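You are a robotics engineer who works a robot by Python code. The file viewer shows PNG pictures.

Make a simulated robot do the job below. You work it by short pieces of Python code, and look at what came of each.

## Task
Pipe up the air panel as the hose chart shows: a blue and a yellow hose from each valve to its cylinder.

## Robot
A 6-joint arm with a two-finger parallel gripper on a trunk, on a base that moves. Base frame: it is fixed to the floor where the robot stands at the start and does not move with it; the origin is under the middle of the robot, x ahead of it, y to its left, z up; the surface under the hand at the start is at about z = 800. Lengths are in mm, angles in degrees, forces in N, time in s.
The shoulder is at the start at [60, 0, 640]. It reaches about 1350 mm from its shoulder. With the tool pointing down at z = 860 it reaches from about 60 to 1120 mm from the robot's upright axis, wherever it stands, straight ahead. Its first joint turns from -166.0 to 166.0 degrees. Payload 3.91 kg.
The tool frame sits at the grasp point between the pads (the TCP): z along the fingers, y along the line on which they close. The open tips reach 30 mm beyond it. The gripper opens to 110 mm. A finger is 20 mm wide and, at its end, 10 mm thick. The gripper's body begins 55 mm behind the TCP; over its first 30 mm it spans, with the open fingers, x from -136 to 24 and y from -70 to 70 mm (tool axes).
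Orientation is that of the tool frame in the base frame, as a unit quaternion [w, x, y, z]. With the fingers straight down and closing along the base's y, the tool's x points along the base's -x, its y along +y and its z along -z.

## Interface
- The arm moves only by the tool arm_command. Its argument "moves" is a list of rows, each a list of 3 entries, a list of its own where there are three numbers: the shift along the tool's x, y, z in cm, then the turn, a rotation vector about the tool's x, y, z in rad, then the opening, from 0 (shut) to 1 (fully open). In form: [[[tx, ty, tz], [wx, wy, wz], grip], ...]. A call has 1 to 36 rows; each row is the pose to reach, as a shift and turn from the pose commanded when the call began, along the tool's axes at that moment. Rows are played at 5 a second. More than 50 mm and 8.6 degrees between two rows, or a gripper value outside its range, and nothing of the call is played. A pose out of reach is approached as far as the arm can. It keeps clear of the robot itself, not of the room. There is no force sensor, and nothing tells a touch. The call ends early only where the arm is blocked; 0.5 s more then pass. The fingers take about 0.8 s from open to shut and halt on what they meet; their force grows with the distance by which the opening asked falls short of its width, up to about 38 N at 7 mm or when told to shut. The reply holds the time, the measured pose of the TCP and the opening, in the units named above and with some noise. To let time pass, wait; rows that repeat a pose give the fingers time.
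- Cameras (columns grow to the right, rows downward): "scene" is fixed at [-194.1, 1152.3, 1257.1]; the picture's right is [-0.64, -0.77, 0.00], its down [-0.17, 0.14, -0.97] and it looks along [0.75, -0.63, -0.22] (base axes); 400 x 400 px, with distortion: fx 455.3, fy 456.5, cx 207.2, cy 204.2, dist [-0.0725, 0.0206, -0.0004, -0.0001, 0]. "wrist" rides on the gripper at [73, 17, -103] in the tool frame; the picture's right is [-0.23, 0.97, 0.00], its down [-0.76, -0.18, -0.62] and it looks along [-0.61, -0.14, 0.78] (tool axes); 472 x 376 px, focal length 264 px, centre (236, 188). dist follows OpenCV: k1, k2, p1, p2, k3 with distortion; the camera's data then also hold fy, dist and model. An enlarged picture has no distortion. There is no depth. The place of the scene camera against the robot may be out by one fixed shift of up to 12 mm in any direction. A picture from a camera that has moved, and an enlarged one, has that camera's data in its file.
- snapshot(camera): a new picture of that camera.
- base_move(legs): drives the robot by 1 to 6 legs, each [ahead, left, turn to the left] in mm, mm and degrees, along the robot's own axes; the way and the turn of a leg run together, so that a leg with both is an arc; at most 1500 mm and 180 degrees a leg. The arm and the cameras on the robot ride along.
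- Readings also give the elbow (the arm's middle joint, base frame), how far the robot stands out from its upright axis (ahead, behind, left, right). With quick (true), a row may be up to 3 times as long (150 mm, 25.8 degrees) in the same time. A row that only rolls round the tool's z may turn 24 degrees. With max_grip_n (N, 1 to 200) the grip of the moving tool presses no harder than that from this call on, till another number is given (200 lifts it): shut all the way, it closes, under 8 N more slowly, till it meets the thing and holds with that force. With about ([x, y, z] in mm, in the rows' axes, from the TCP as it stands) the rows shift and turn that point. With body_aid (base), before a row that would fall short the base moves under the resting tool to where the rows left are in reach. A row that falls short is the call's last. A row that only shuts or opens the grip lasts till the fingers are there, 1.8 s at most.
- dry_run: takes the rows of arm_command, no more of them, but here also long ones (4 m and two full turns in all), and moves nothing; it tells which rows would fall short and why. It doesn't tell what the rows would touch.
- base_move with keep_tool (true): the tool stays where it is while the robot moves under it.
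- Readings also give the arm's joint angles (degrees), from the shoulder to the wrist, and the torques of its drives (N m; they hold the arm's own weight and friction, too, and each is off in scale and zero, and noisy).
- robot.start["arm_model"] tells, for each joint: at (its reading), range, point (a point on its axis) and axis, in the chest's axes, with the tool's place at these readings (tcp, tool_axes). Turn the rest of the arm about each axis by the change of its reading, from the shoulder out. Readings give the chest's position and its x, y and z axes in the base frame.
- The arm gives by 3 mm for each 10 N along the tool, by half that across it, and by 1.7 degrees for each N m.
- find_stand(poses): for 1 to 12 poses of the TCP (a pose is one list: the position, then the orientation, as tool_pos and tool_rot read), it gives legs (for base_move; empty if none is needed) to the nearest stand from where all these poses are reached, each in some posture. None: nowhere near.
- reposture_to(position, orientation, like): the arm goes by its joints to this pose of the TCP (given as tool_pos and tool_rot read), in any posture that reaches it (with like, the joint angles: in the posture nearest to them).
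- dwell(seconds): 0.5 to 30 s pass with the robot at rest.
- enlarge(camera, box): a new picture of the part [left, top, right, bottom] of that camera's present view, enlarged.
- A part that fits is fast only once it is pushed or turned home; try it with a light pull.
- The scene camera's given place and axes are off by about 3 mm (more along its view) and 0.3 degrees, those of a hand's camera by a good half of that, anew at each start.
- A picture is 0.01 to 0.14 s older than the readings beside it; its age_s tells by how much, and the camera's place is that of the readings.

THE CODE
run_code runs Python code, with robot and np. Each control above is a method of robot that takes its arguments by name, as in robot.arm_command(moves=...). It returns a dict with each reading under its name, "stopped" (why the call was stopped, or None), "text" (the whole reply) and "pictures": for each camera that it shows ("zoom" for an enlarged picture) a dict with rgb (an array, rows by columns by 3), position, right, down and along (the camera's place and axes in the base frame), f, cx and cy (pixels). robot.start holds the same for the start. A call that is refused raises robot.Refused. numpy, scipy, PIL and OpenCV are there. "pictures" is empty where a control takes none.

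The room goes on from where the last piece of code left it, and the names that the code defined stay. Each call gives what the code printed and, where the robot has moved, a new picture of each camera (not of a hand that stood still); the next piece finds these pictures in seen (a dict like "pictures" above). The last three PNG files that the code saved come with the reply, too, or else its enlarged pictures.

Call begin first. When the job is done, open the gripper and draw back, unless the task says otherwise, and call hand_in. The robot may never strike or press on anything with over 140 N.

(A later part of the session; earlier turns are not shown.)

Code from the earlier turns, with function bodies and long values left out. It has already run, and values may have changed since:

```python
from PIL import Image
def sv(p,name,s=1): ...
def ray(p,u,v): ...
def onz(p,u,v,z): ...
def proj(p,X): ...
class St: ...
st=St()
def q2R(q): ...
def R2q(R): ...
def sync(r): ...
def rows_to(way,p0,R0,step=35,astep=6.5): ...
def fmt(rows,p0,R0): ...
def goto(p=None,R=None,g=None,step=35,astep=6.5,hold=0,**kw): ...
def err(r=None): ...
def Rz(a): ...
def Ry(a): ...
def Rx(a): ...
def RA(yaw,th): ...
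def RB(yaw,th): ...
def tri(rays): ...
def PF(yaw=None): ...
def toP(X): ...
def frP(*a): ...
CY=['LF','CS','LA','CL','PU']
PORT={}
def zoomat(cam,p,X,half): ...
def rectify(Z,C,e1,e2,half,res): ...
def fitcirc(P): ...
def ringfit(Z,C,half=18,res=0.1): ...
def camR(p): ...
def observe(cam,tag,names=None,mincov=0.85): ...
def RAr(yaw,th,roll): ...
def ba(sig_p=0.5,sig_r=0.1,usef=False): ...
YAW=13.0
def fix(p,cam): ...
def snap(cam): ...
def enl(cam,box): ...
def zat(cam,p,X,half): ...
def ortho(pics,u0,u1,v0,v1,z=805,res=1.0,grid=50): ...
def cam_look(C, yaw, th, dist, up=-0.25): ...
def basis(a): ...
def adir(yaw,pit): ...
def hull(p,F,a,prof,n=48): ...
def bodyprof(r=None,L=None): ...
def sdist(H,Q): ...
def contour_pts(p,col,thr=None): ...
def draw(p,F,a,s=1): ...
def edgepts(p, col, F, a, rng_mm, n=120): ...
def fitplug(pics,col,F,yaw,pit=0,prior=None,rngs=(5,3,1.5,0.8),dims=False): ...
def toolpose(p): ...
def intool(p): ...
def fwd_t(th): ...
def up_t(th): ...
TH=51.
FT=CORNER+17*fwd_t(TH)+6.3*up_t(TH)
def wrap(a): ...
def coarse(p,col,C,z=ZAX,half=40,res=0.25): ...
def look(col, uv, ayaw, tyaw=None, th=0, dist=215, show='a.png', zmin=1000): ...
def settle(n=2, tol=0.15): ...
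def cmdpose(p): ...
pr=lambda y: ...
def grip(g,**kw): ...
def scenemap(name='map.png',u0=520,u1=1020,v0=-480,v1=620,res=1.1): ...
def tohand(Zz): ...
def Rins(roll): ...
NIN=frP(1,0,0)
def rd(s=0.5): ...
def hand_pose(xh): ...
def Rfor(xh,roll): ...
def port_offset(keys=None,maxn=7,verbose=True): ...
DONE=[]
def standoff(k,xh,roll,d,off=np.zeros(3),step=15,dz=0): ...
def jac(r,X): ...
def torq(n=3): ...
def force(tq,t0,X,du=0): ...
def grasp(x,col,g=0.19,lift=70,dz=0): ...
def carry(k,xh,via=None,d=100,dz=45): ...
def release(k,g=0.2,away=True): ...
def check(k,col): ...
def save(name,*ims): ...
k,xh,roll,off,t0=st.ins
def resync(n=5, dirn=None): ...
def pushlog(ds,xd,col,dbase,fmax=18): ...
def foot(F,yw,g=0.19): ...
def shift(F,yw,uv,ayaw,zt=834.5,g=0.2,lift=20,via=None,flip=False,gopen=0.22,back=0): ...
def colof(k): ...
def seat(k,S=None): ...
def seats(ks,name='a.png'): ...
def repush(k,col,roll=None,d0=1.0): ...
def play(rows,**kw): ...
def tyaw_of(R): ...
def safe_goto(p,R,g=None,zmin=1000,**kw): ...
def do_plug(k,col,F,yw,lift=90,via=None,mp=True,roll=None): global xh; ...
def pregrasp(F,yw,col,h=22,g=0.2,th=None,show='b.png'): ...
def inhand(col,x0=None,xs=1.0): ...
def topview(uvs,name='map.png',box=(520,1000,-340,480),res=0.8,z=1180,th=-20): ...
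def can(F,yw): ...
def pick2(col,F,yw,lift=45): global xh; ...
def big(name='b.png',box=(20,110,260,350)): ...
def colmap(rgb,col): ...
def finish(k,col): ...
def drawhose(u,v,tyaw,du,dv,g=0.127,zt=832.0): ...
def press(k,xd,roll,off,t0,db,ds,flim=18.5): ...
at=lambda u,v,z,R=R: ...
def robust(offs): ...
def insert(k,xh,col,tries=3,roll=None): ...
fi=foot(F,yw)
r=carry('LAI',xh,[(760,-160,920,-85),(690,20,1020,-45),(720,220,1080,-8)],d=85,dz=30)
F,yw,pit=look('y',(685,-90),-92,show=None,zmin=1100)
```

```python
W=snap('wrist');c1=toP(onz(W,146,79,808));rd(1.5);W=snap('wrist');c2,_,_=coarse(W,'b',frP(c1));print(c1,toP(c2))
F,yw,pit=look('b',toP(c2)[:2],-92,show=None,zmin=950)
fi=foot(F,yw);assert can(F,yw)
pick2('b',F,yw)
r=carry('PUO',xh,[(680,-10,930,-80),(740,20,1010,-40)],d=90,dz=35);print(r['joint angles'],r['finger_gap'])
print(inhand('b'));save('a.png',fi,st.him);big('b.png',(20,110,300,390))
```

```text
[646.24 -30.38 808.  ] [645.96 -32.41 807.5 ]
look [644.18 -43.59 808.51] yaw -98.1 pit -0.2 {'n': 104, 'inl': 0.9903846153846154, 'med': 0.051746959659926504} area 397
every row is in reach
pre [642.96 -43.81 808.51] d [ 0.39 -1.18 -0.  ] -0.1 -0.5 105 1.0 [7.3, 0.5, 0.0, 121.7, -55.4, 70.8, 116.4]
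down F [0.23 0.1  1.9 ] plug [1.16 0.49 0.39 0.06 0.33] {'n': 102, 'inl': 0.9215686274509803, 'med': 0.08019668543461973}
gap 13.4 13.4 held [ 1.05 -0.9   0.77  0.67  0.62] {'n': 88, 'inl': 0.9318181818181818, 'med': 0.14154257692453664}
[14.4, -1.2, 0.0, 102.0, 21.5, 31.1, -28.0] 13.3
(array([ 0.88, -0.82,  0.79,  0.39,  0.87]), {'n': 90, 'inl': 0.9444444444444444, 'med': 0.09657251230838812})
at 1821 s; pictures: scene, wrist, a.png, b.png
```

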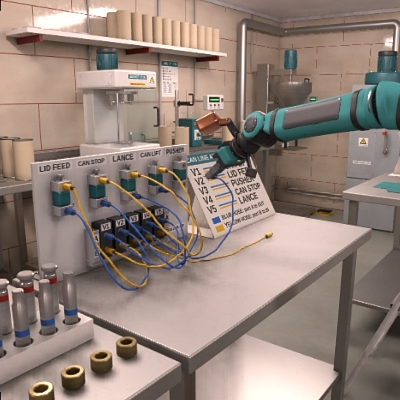

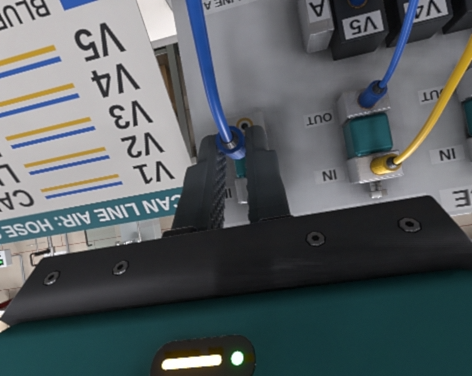

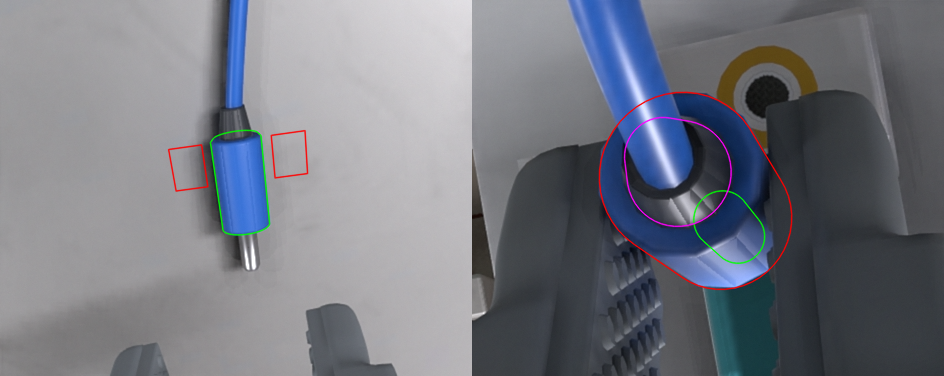

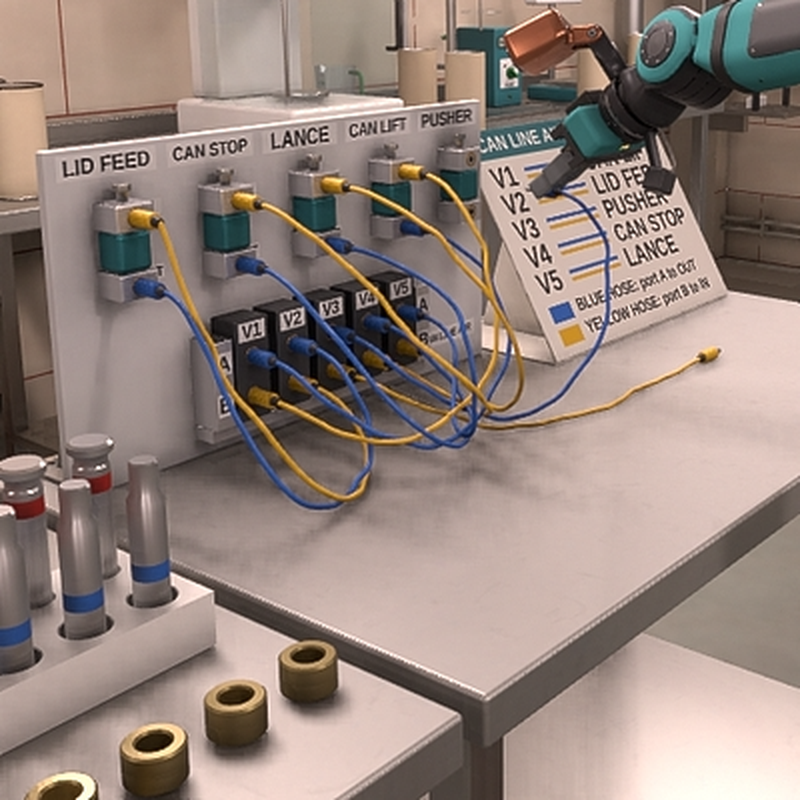

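```python
assert finish('PUO','b')
safe_goto(frP(640,-100,1150),RA(YAW-45,10),g=0.3,zmin=1150);scenemap()
```

```text
in hand [ 0.9  -0.84  0.83  0.34  0.99] 90 0.84 13.3 [13.5, 1.8, 0.0, 99.9, 20.9, 29.9, -27.1]
offs [[2.0, -0.7, 0.6], [2.0, -0.7, 0.5], [1.7, -1.5, 0.9], [2.1, -1.5, 0.6], [2.0, -2.1, 0.1]]
[d12.5 F1,-0,-0  ] [d10.0 F-2,0,2  ] [d7.5 F-5,0,2  ] [d4.5 F-4,-1,2  ] 
  loose [ 1.9  -1.06  4.24  0.07  3.86] 93 0.95
[d2.0 F-7,-1,-3  ] [d-1.0 F-9,-0,-4  ] [d-3.0 F-6,-1,-4  ] [d-4.5 F-8,-2,-5  ] [d-5.5 F-10,-2,-5  ] [d-6.5 F-14,-2,-4  ] [d-7.5 F-18,-1,-3  ] [d-8.5 F-19,0,-4  ('ROT', array([0.06, 1.52, 0.04]))] [d-3.5 F-8,-0,-4  ] [d0.4 F1,-1,1  ] [d1.2 F5,-0,-2  ] [d-7.0 F-15,-1,-3  ] [d-8.0 F-17,-1,-2  ] 
held True
at 1875 s; pictures: scene, wrist, a.png, b.png, map.png
```

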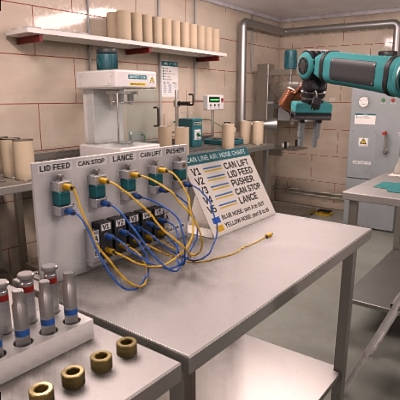

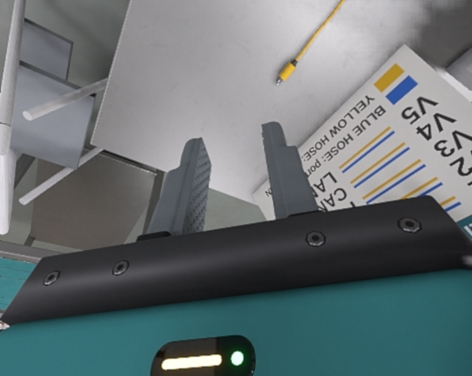

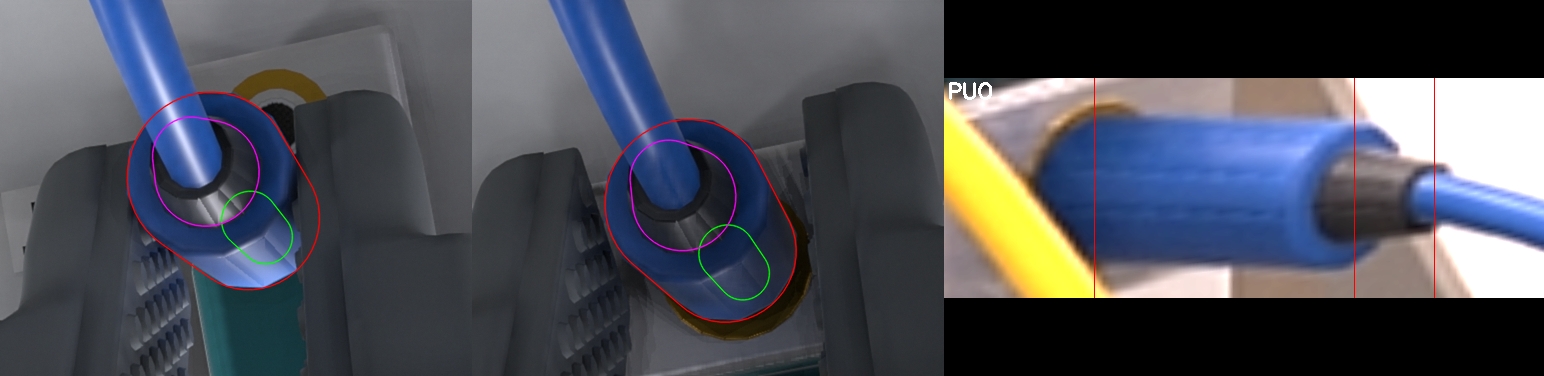

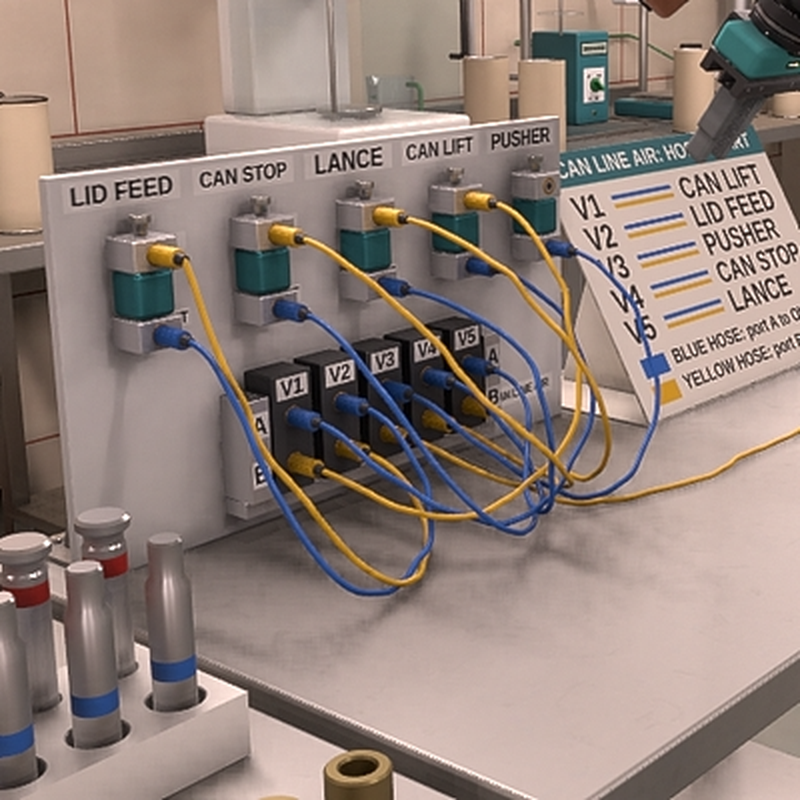

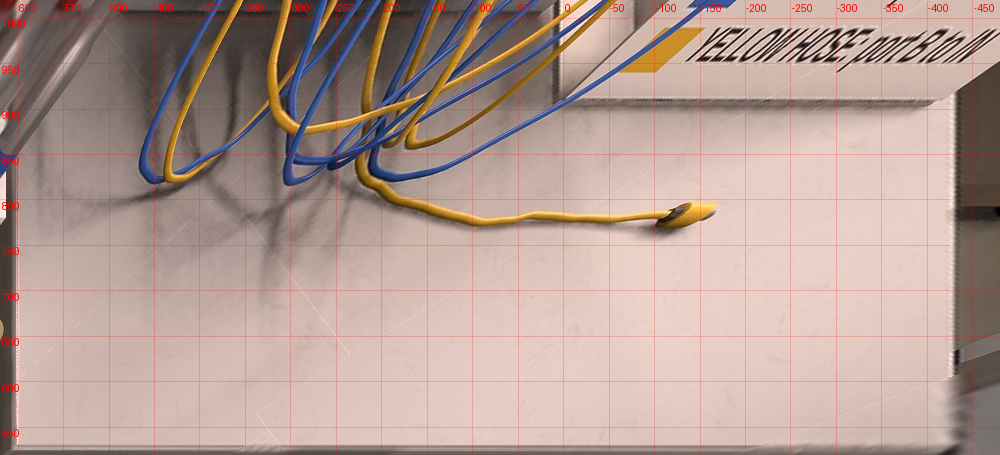

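```python
F,yw,pit=look('y',(780,-132),-92,show=None,zmin=1100)
shift(F,yw,(700,-98),-103,zt=832.5,lift=20)
goto(st.p+[0,0,60]);rd(1)
F,yw,pit=look('y',(700,-98),-100,show=None,zmin=930)
fi=foot(F,yw);assert can(F,yw)
pick2('y',F,yw)
r=carry('PUI',xh,[(700,-60,940,-85),(740,10,1060,-40)],d=85,dz=30);print(r['joint angles'],r['finger_gap'])
print(inhand('y'));save('a.png',fi,st.him);big('b.png',(20,110,300,390))
```

```text
look [ 780.57 -147.92  808.34] yaw -91.7 pit -1.0 {'n': 104, 'inl': 0.9615384615384616, 'med': 0.1196970733452531} area 382
gap 13.4
gap 13.4
look [ 695.35 -113.25  808.85] yaw -102.2 pit -0.4 {'n': 104, 'inl': 0.9807692307692307, 'med': 0.12134674019006257} area 392
every row is in reach
pre [ 695.41 -113.43  809.02] d [0.17 0.1  0.18] -0.2 -0.4 109 1.0 [13.0, 7.2, 0.0, 113.8, -55.8, 70.1, 114.5]
down F [-0.35 -1.53  2.24] plug [ 1.2   0.38  0.27  0.03 -0.03] {'n': 98, 'inl': 0.9387755102040817, 'med': 0.08533658608206157}
gap 13.6 13.5 held [ 1.1  -0.89  1.17 -0.03  1.33] {'n': 81, 'inl': 0.8888888888888888, 'med': 0.10892896212828357}
[14.4, -0.6, 0.0, 95.5, 18.9, 37.6, -25.0] 13.6
(array([ 0.92, -0.94,  1.15, -0.41,  1.57]), {'n': 87, 'inl': 0.896551724137931, 'med': 0.09177103919117362})
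at 1910 s; pictures: scene, wrist, a.png, b.png
```

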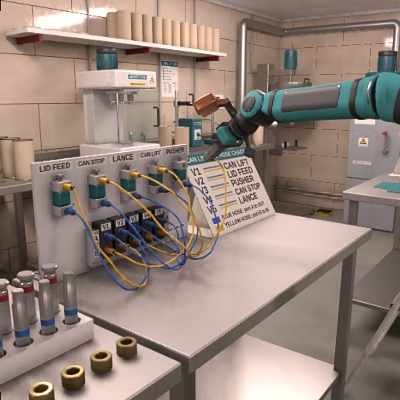

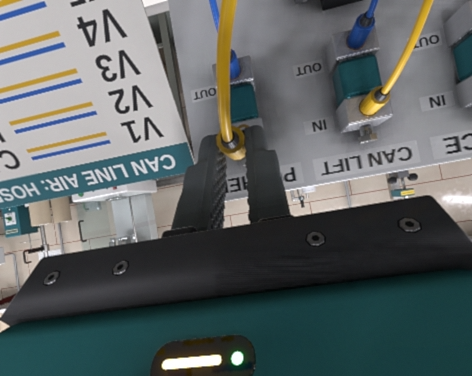

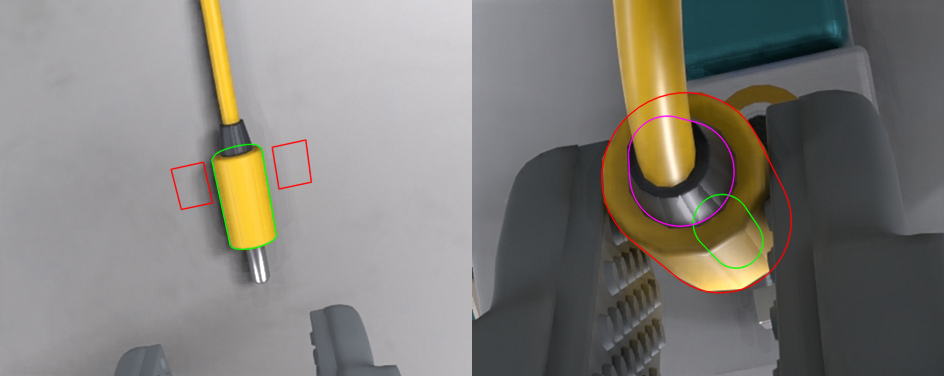

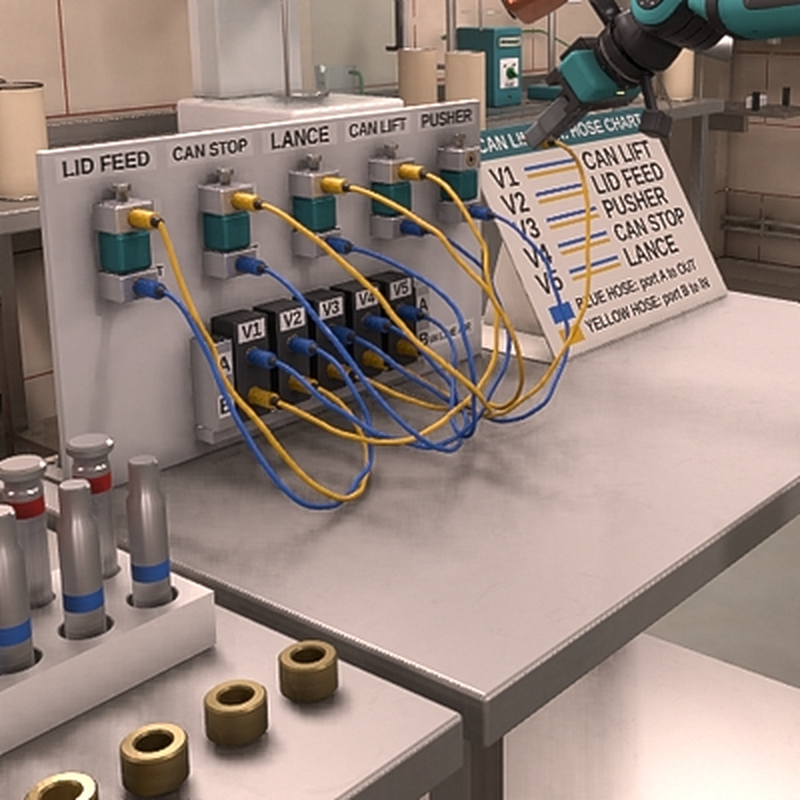

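```python
assert finish('PUI','y')
safe_goto(frP(640,-100,1200),RA(YAW,20),g=0.3,zmin=1200)
seats([c+p for c in CY for p in 'IO'],'b.png');seats([f'V{i}'+p for i in range(1,6) for p in 'BA'],'c.png')
```

```text
in hand [ 0.91 -0.93  1.14 -0.36  1.58] 89 0.88 13.6 [13.7, 1.8, 0.0, 93.5, 18.2, 37.0, -24.0]
offs [[1.4, -0.9, 1.6], [0.9, -1.4, 1.7], [12.1, -1.9, -1.7]]
[d12.5 F0,0,-0  ] [d10.0 F-0,-0,-1  ] [d7.5 F-4,0,1  ] [d4.5 F-4,-1,1  ] 
  loose [ 1.88 -0.52  6.78  1.39  9.78] 103 0.83
[d2.0 F-8,-0,-1  ] [d-1.0 F-10,-0,1  ] [d-3.0 F-9,-1,1  ] [d-4.5 F-11,-1,1  ] [d-5.5 F-12,-1,1  ] [d-6.5 F-15,-0,1  ] [d-7.5 F-18,-1,0  ] [d-8.5 F-21,-2,1  ] [d-3.5 F-11,-3,-1  ] [d1.3 F4,-1,2  ] [d2.1 F6,-2,-0  ] [d-7.0 F-16,-3,-2  ] [d-8.0 F-21,-2,-0  ('ROT', array([-0.11,  1.39,  0.1 ]))] 
held True
at 1962 s; pictures: scene, wrist, a.png, b.png, c.png
```

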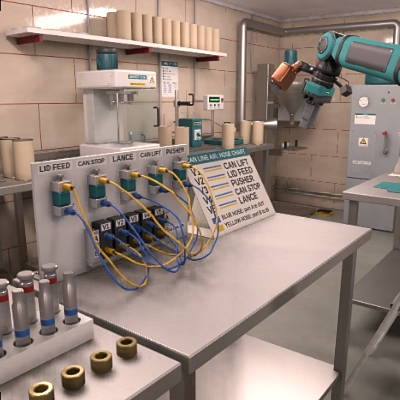

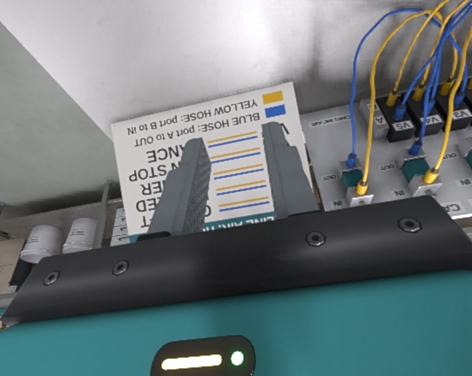

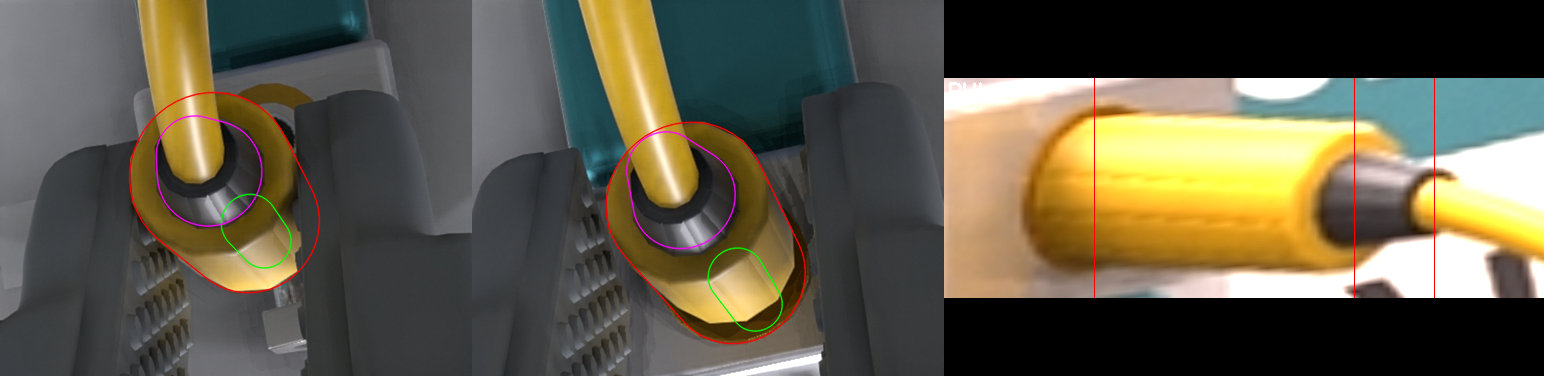

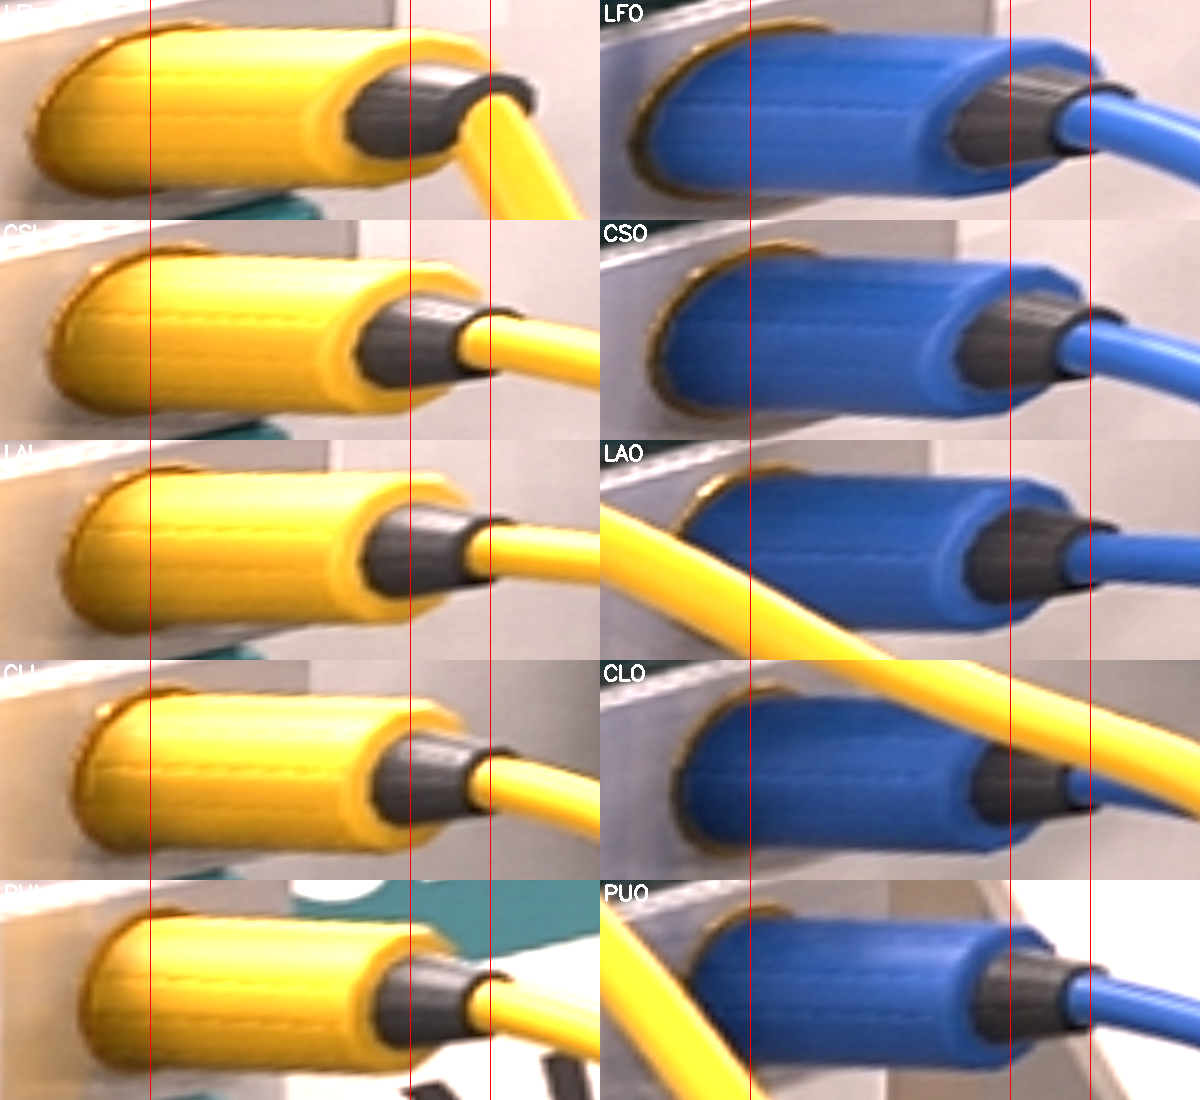

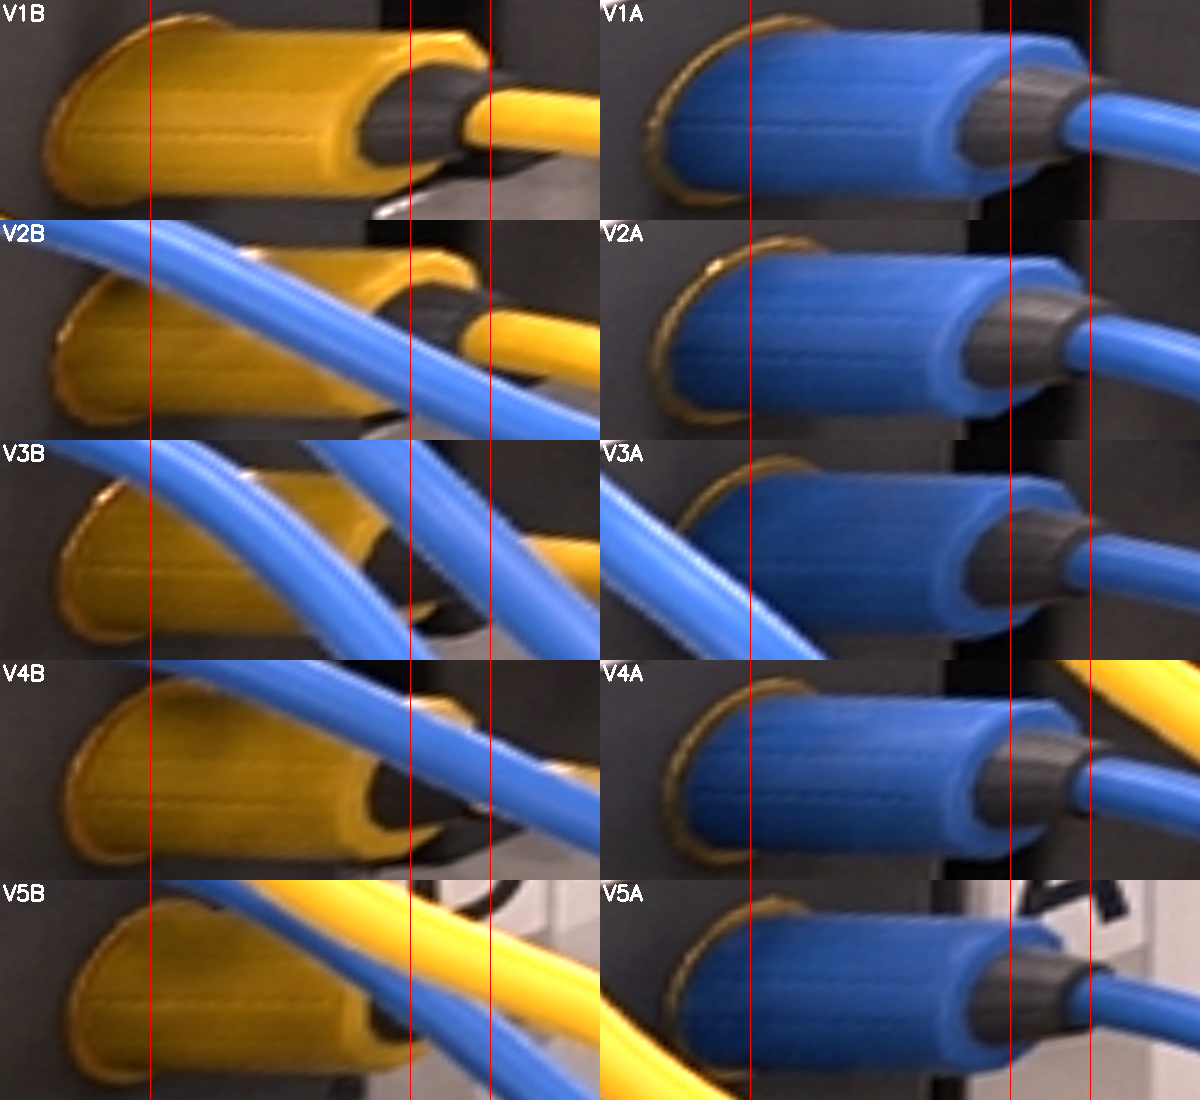

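```python
p,R=cam_look(frP(900,290,950),YAW+8,38,560,up=-0.25);print(toP(p));safe_goto(p,R,g=1.0,zmin=1150);rd()
Zz=enl('wrist',[60,0,400,260]);Image.fromarray(Zz['rgb'][::-1,::-1]).resize((472*2,376*2),Image.LANCZOS).save('a.png')
sv(enl('scene',[50,165,160,300]),'b.png',2)
```

```text
[ 527.15  274.39 1173.71]
at 1967 s; pictures: scene, wrist, a.png, b.png
```

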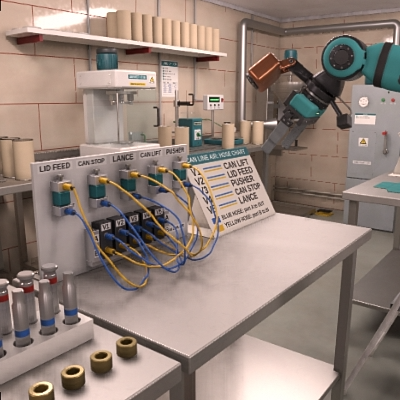

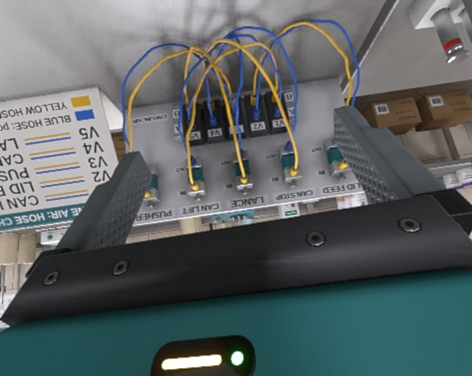

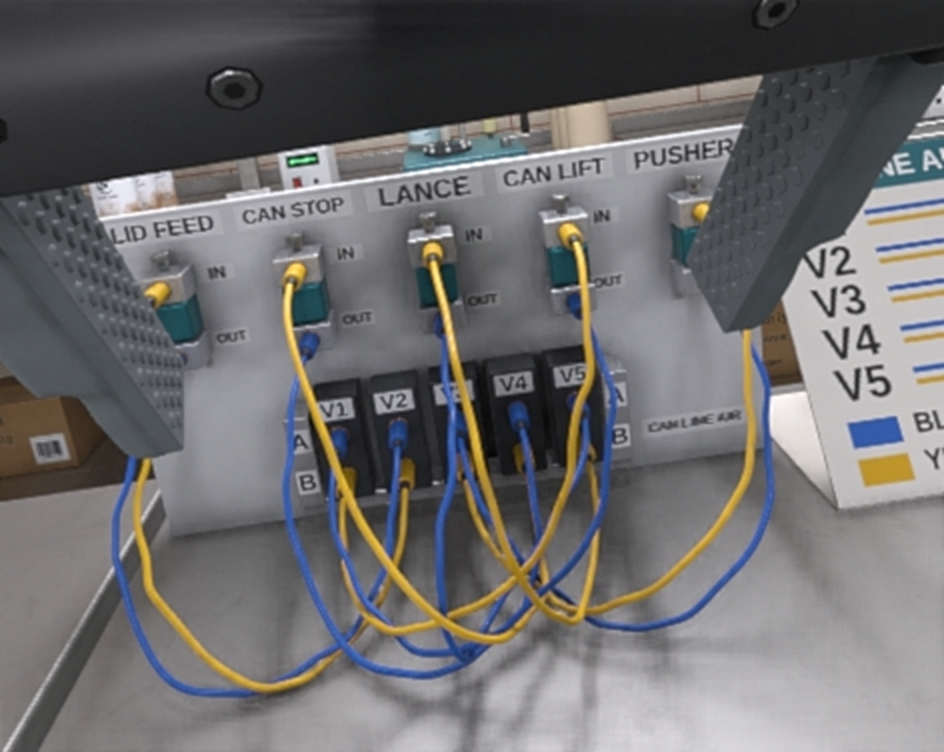

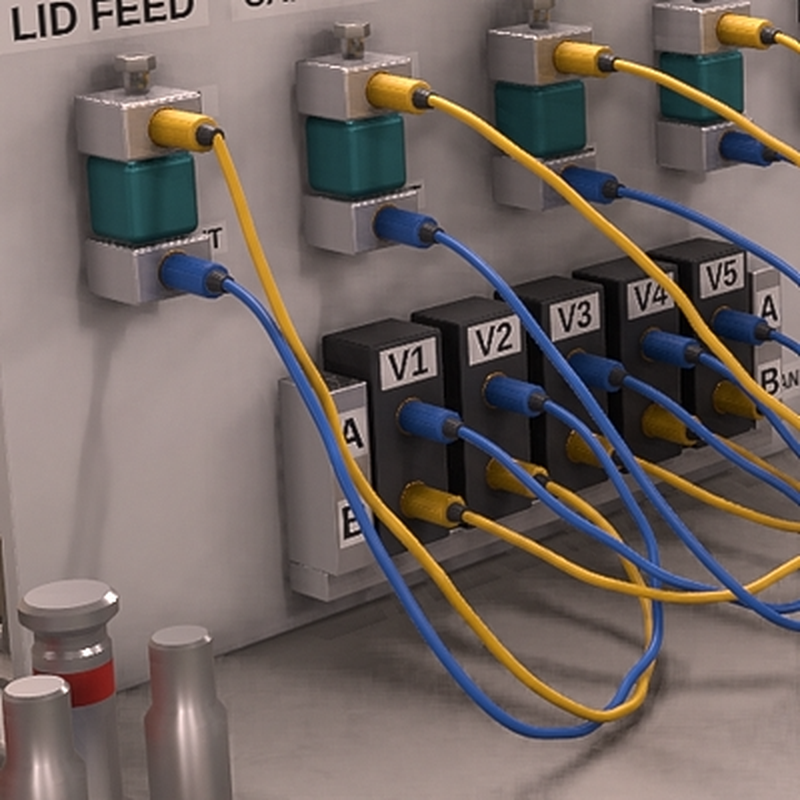

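```python
k='LFI';xd=np.r_[2,-0.8,5,0,0];st.track=True
def regrip_at(k,roll,d0=0.3):
    st.track=True;standoff(k,xd,roll,45,dz=35,step=25);rd();standoff(k,xd,roll,25,dz=25);rd();st.track=False
    standoff(k,xd,roll,8,dz=16,step=8);rd();standoff(k,xd,roll,d0,step=5);rd()
grip(0.22);R=Rfor(xd,0);safe_goto(PORT[k]-140*NIN+[0,0,90]-R@hand_pose(xd)[0],R,zmin=1170)
standoff(k,xd,35,110,dz=70);regrip_at(k,35)
x3,q=inhand('y',xd,xs=2);print(x3,q,st.last['joint angles']);save('a.png',st.him,zat('scene',snap('scene'),PORT[k]-30*NIN,40)['rgb'])
```

```text
[ 2.02 -0.49  6.56  1.19  4.54] {'n': 109, 'inl': 0.6605504587155964, 'med': 0.14857850447177853} [-30.6, 15.4, 0.0, 82.4, -57.7, 56.2, 35.7]
at 1980 s; pictures: scene, wrist, a.png
```

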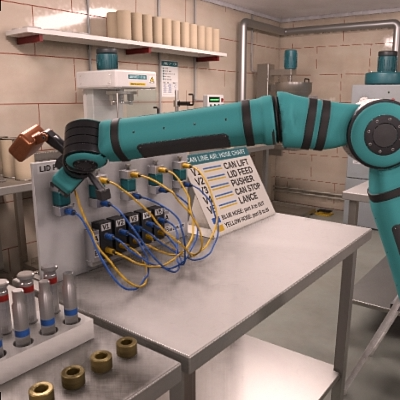

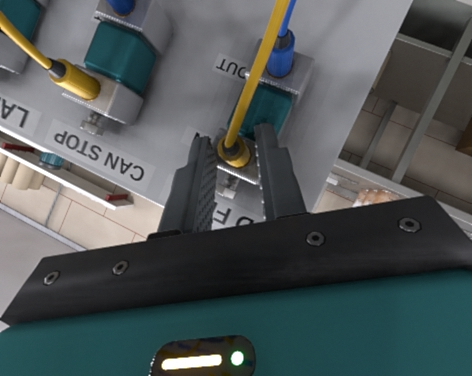

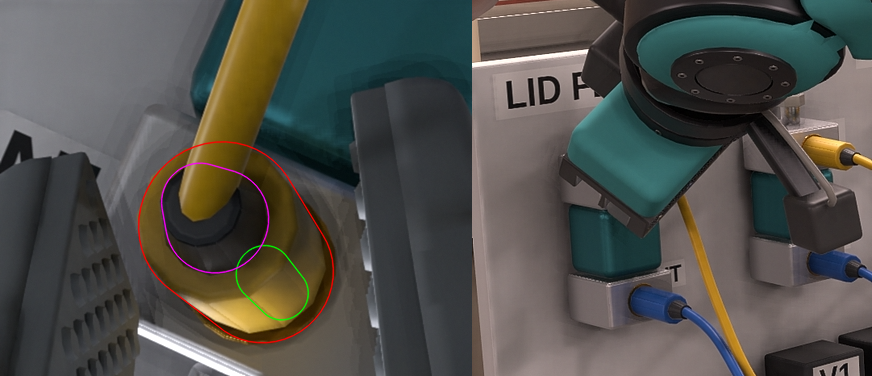

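```python
print(grip(0,max_grip_n=12));rd(1);ims=[]
def hz():
    W=snap('wrist');t,Rt=toolpose(W);return zat('wrist',W,t+Rt@(FT-20*fwd_t(TH)+5*up_t(TH)),34)['rgb'][:,60:400]
ims.append(hz())
for ro in range(30,-36,-5):
    standoff(k,xd,ro,0.3,step=3);r=rd();e,er=err(r)
    if ro%15==0: print(ro,toP(e),toP(er),r['finger_gap']);ims.append(hz())
    if np.linalg.norm(e)>5 or np.linalg.norm(er)>1.5: print('resists',ro,e,er);break
save('a.png',*ims[::2],hz());sv(enl('scene',[50,165,160,300]),'b.png',1.5)
```

```text
13.8
30 [-0.08  1.06  0.98] [-0.14 -0.05  0.03] 13.8
15 [-0.35  0.1   0.53] [-0.11 -0.24 -0.4 ] 13.9
0 [-0.35 -0.69 -0.51] [ 0.06 -0.18 -0.36] 13.9
-15 [-0.36 -1.88  0.1 ] [-0.11  0.2  -0.61] 13.9
-30 [-0.52 -2.03  0.18] [ 0.05  0.25 -0.05] 14.0
at 1999 s; pictures: scene, wrist, a.png, b.png
```

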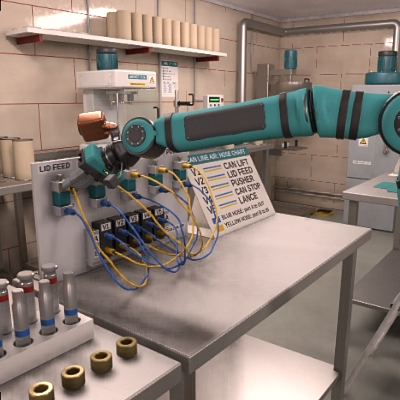

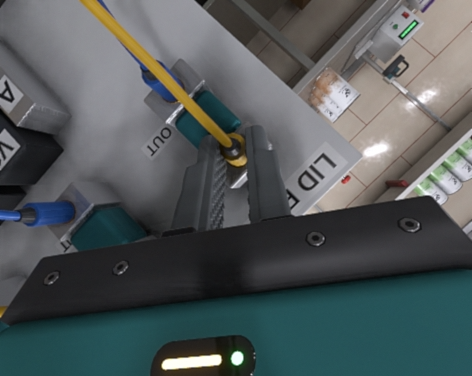

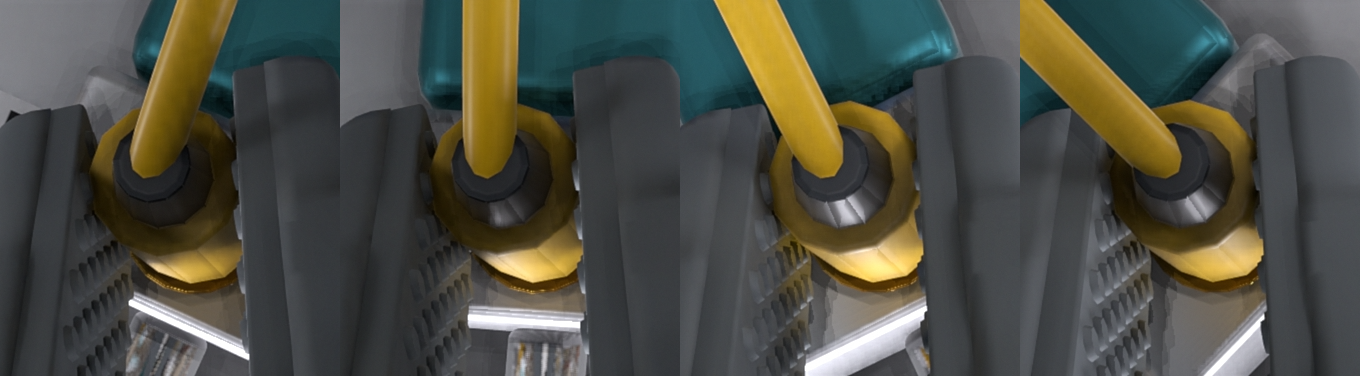

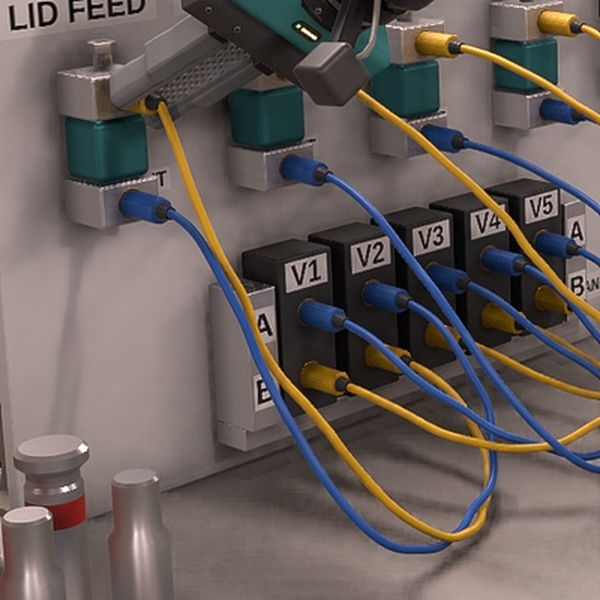

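```python
for ro in range(-30,1,5): standoff(k,xd,ro,0.3,step=3)
rd();grip(0.2,max_grip_n=200);rd();off=np.zeros(3);standoff(k,xd,0,0.5,step=3)
x3,q=inhand('y',xd,xs=2);print(x3,q)
t0=torq(3);print(grip(0))
dmax,f,g=press(k,xd,0,off,t0,0.5,(-1.5,-3,-4,-5,-6,-7),9.9+8 if False else 17)  if False else (None,None,None)
for d in(-1.5,-3,-4,-5,-6,-7):
    dmax,f,g=press(k,xd,0,off,t0,0.5,(d,))
    if -f[0]>17: break
d,f,g=press(k,xd,0,off,t0,0.5,(dmax+5,));dn=float(np.clip(d-f[0]/3.0,-4,3))
d,f,g=press(k,xd,0,off,t0,0.5,dn+np.array([1.2,2.0,2.7]));print('held',f[0]>4)
press(k,xd,0,off,t0,0.5,(dmax+1.5,dmax));standoff(k,xd,0,dn-1,off,step=3)
release(k,away=False);DONE.pop();goto(st.p-130*NIN+[0,0,70],RA(YAW,35))
goto(frP(560,200,1220),RA(YAW,20),g=1.0);rd(10)
seats([c+p for c in CY for p in 'IO'],'b.png');big('a.png',(10,120,290,400))
```

```text
[ 1.95 -1.19  5.89 -0.13  3.76] {'n': 109, 'inl': 0.7706422018348624, 'med': 0.1296106585638682}
13.1
[d-1.5 F-6,-2,-1  ] [d-3.0 F-10,-2,0  ] [d-4.0 F-12,-3,-0  ] [d-5.0 F-15,-2,0  ] [d-6.0 F-16,-2,0  ] [d-7.0 F-20,-3,0  ] [d-2.0 F-7,-2,-0  ] [d1.6 F2,-2,1  ] [d2.4 F6,-3,-1  ] held True
[d-5.5 F-14,-4,-2  ] [d-7.0 F-18,-4,-2  ]
at 2044 s; pictures: scene, wrist, b.png, a.png
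```

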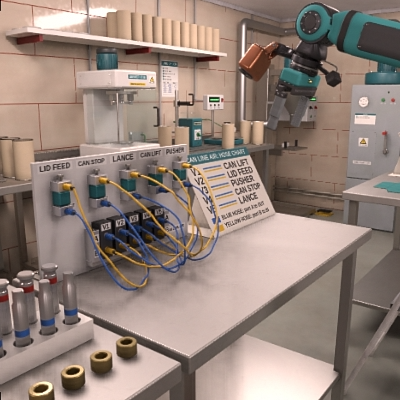

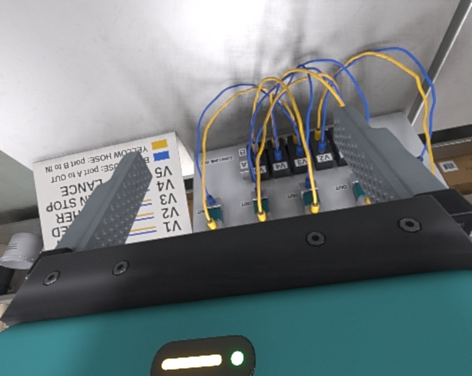

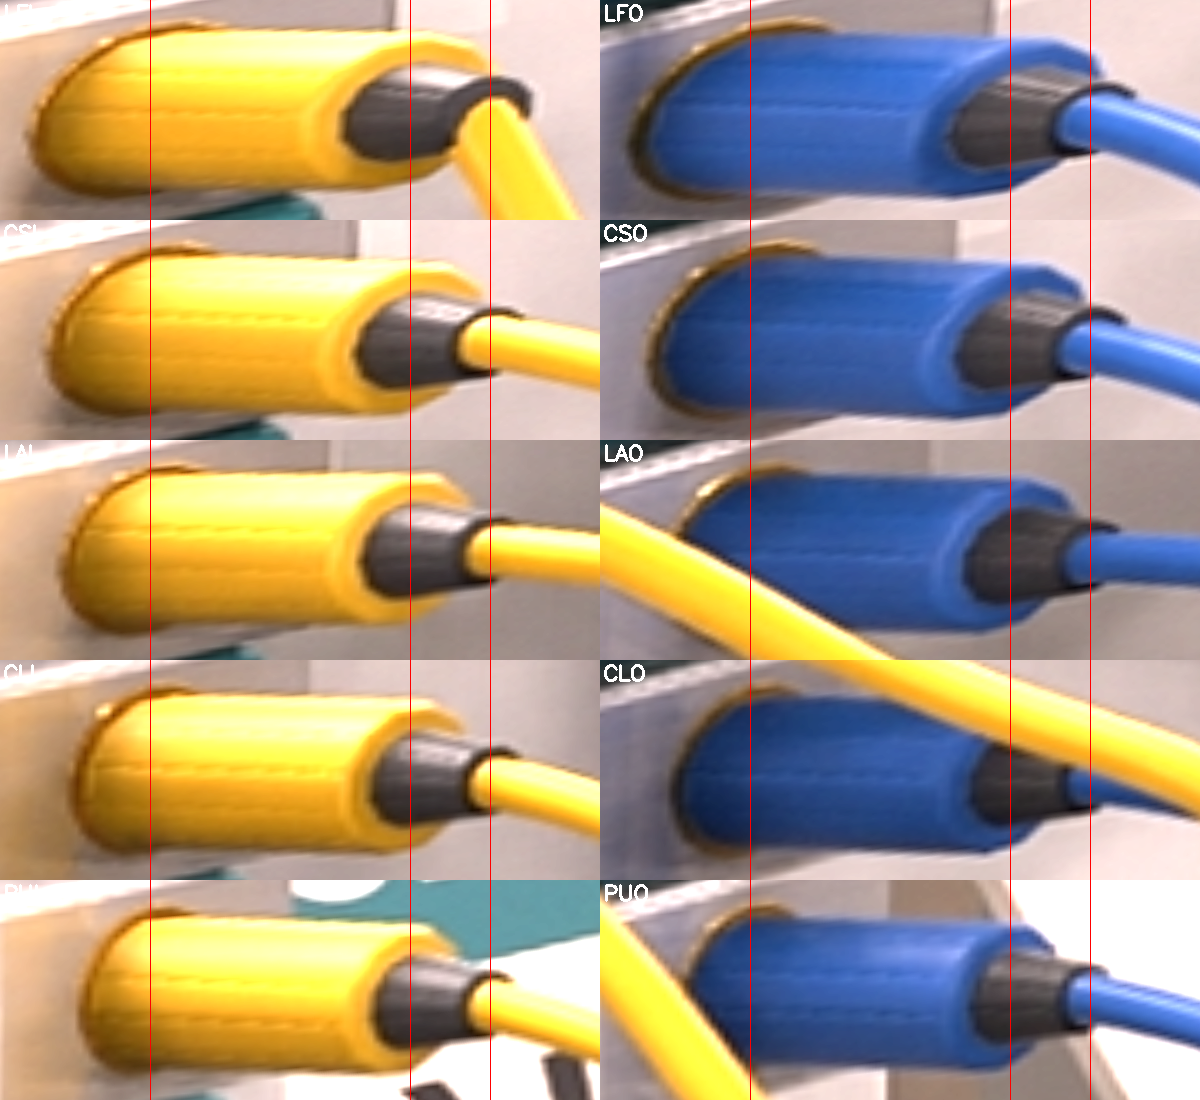

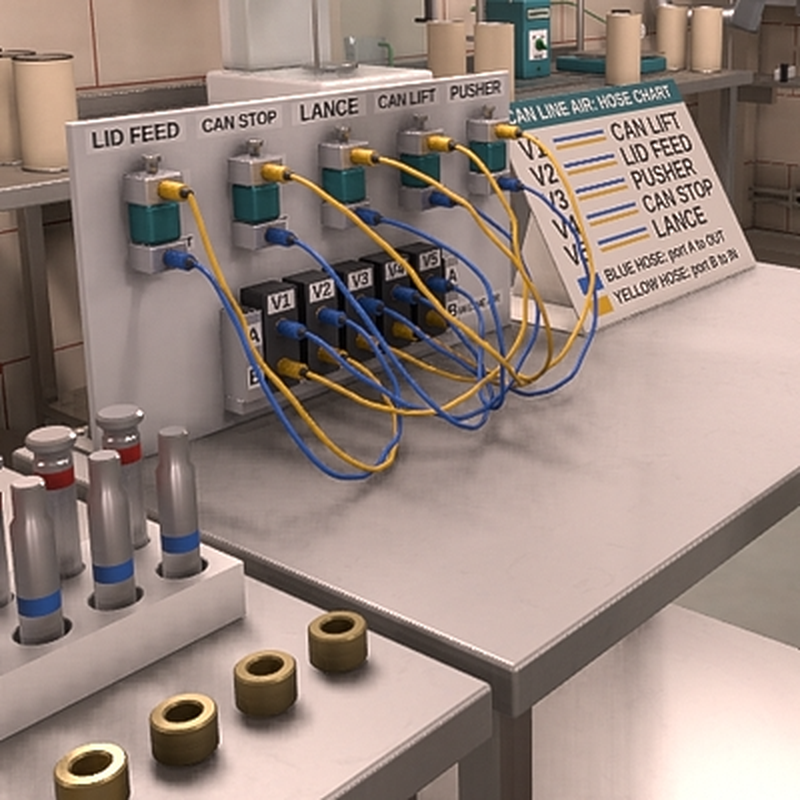

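Request:
hand_in()

```text
Handed in.
```

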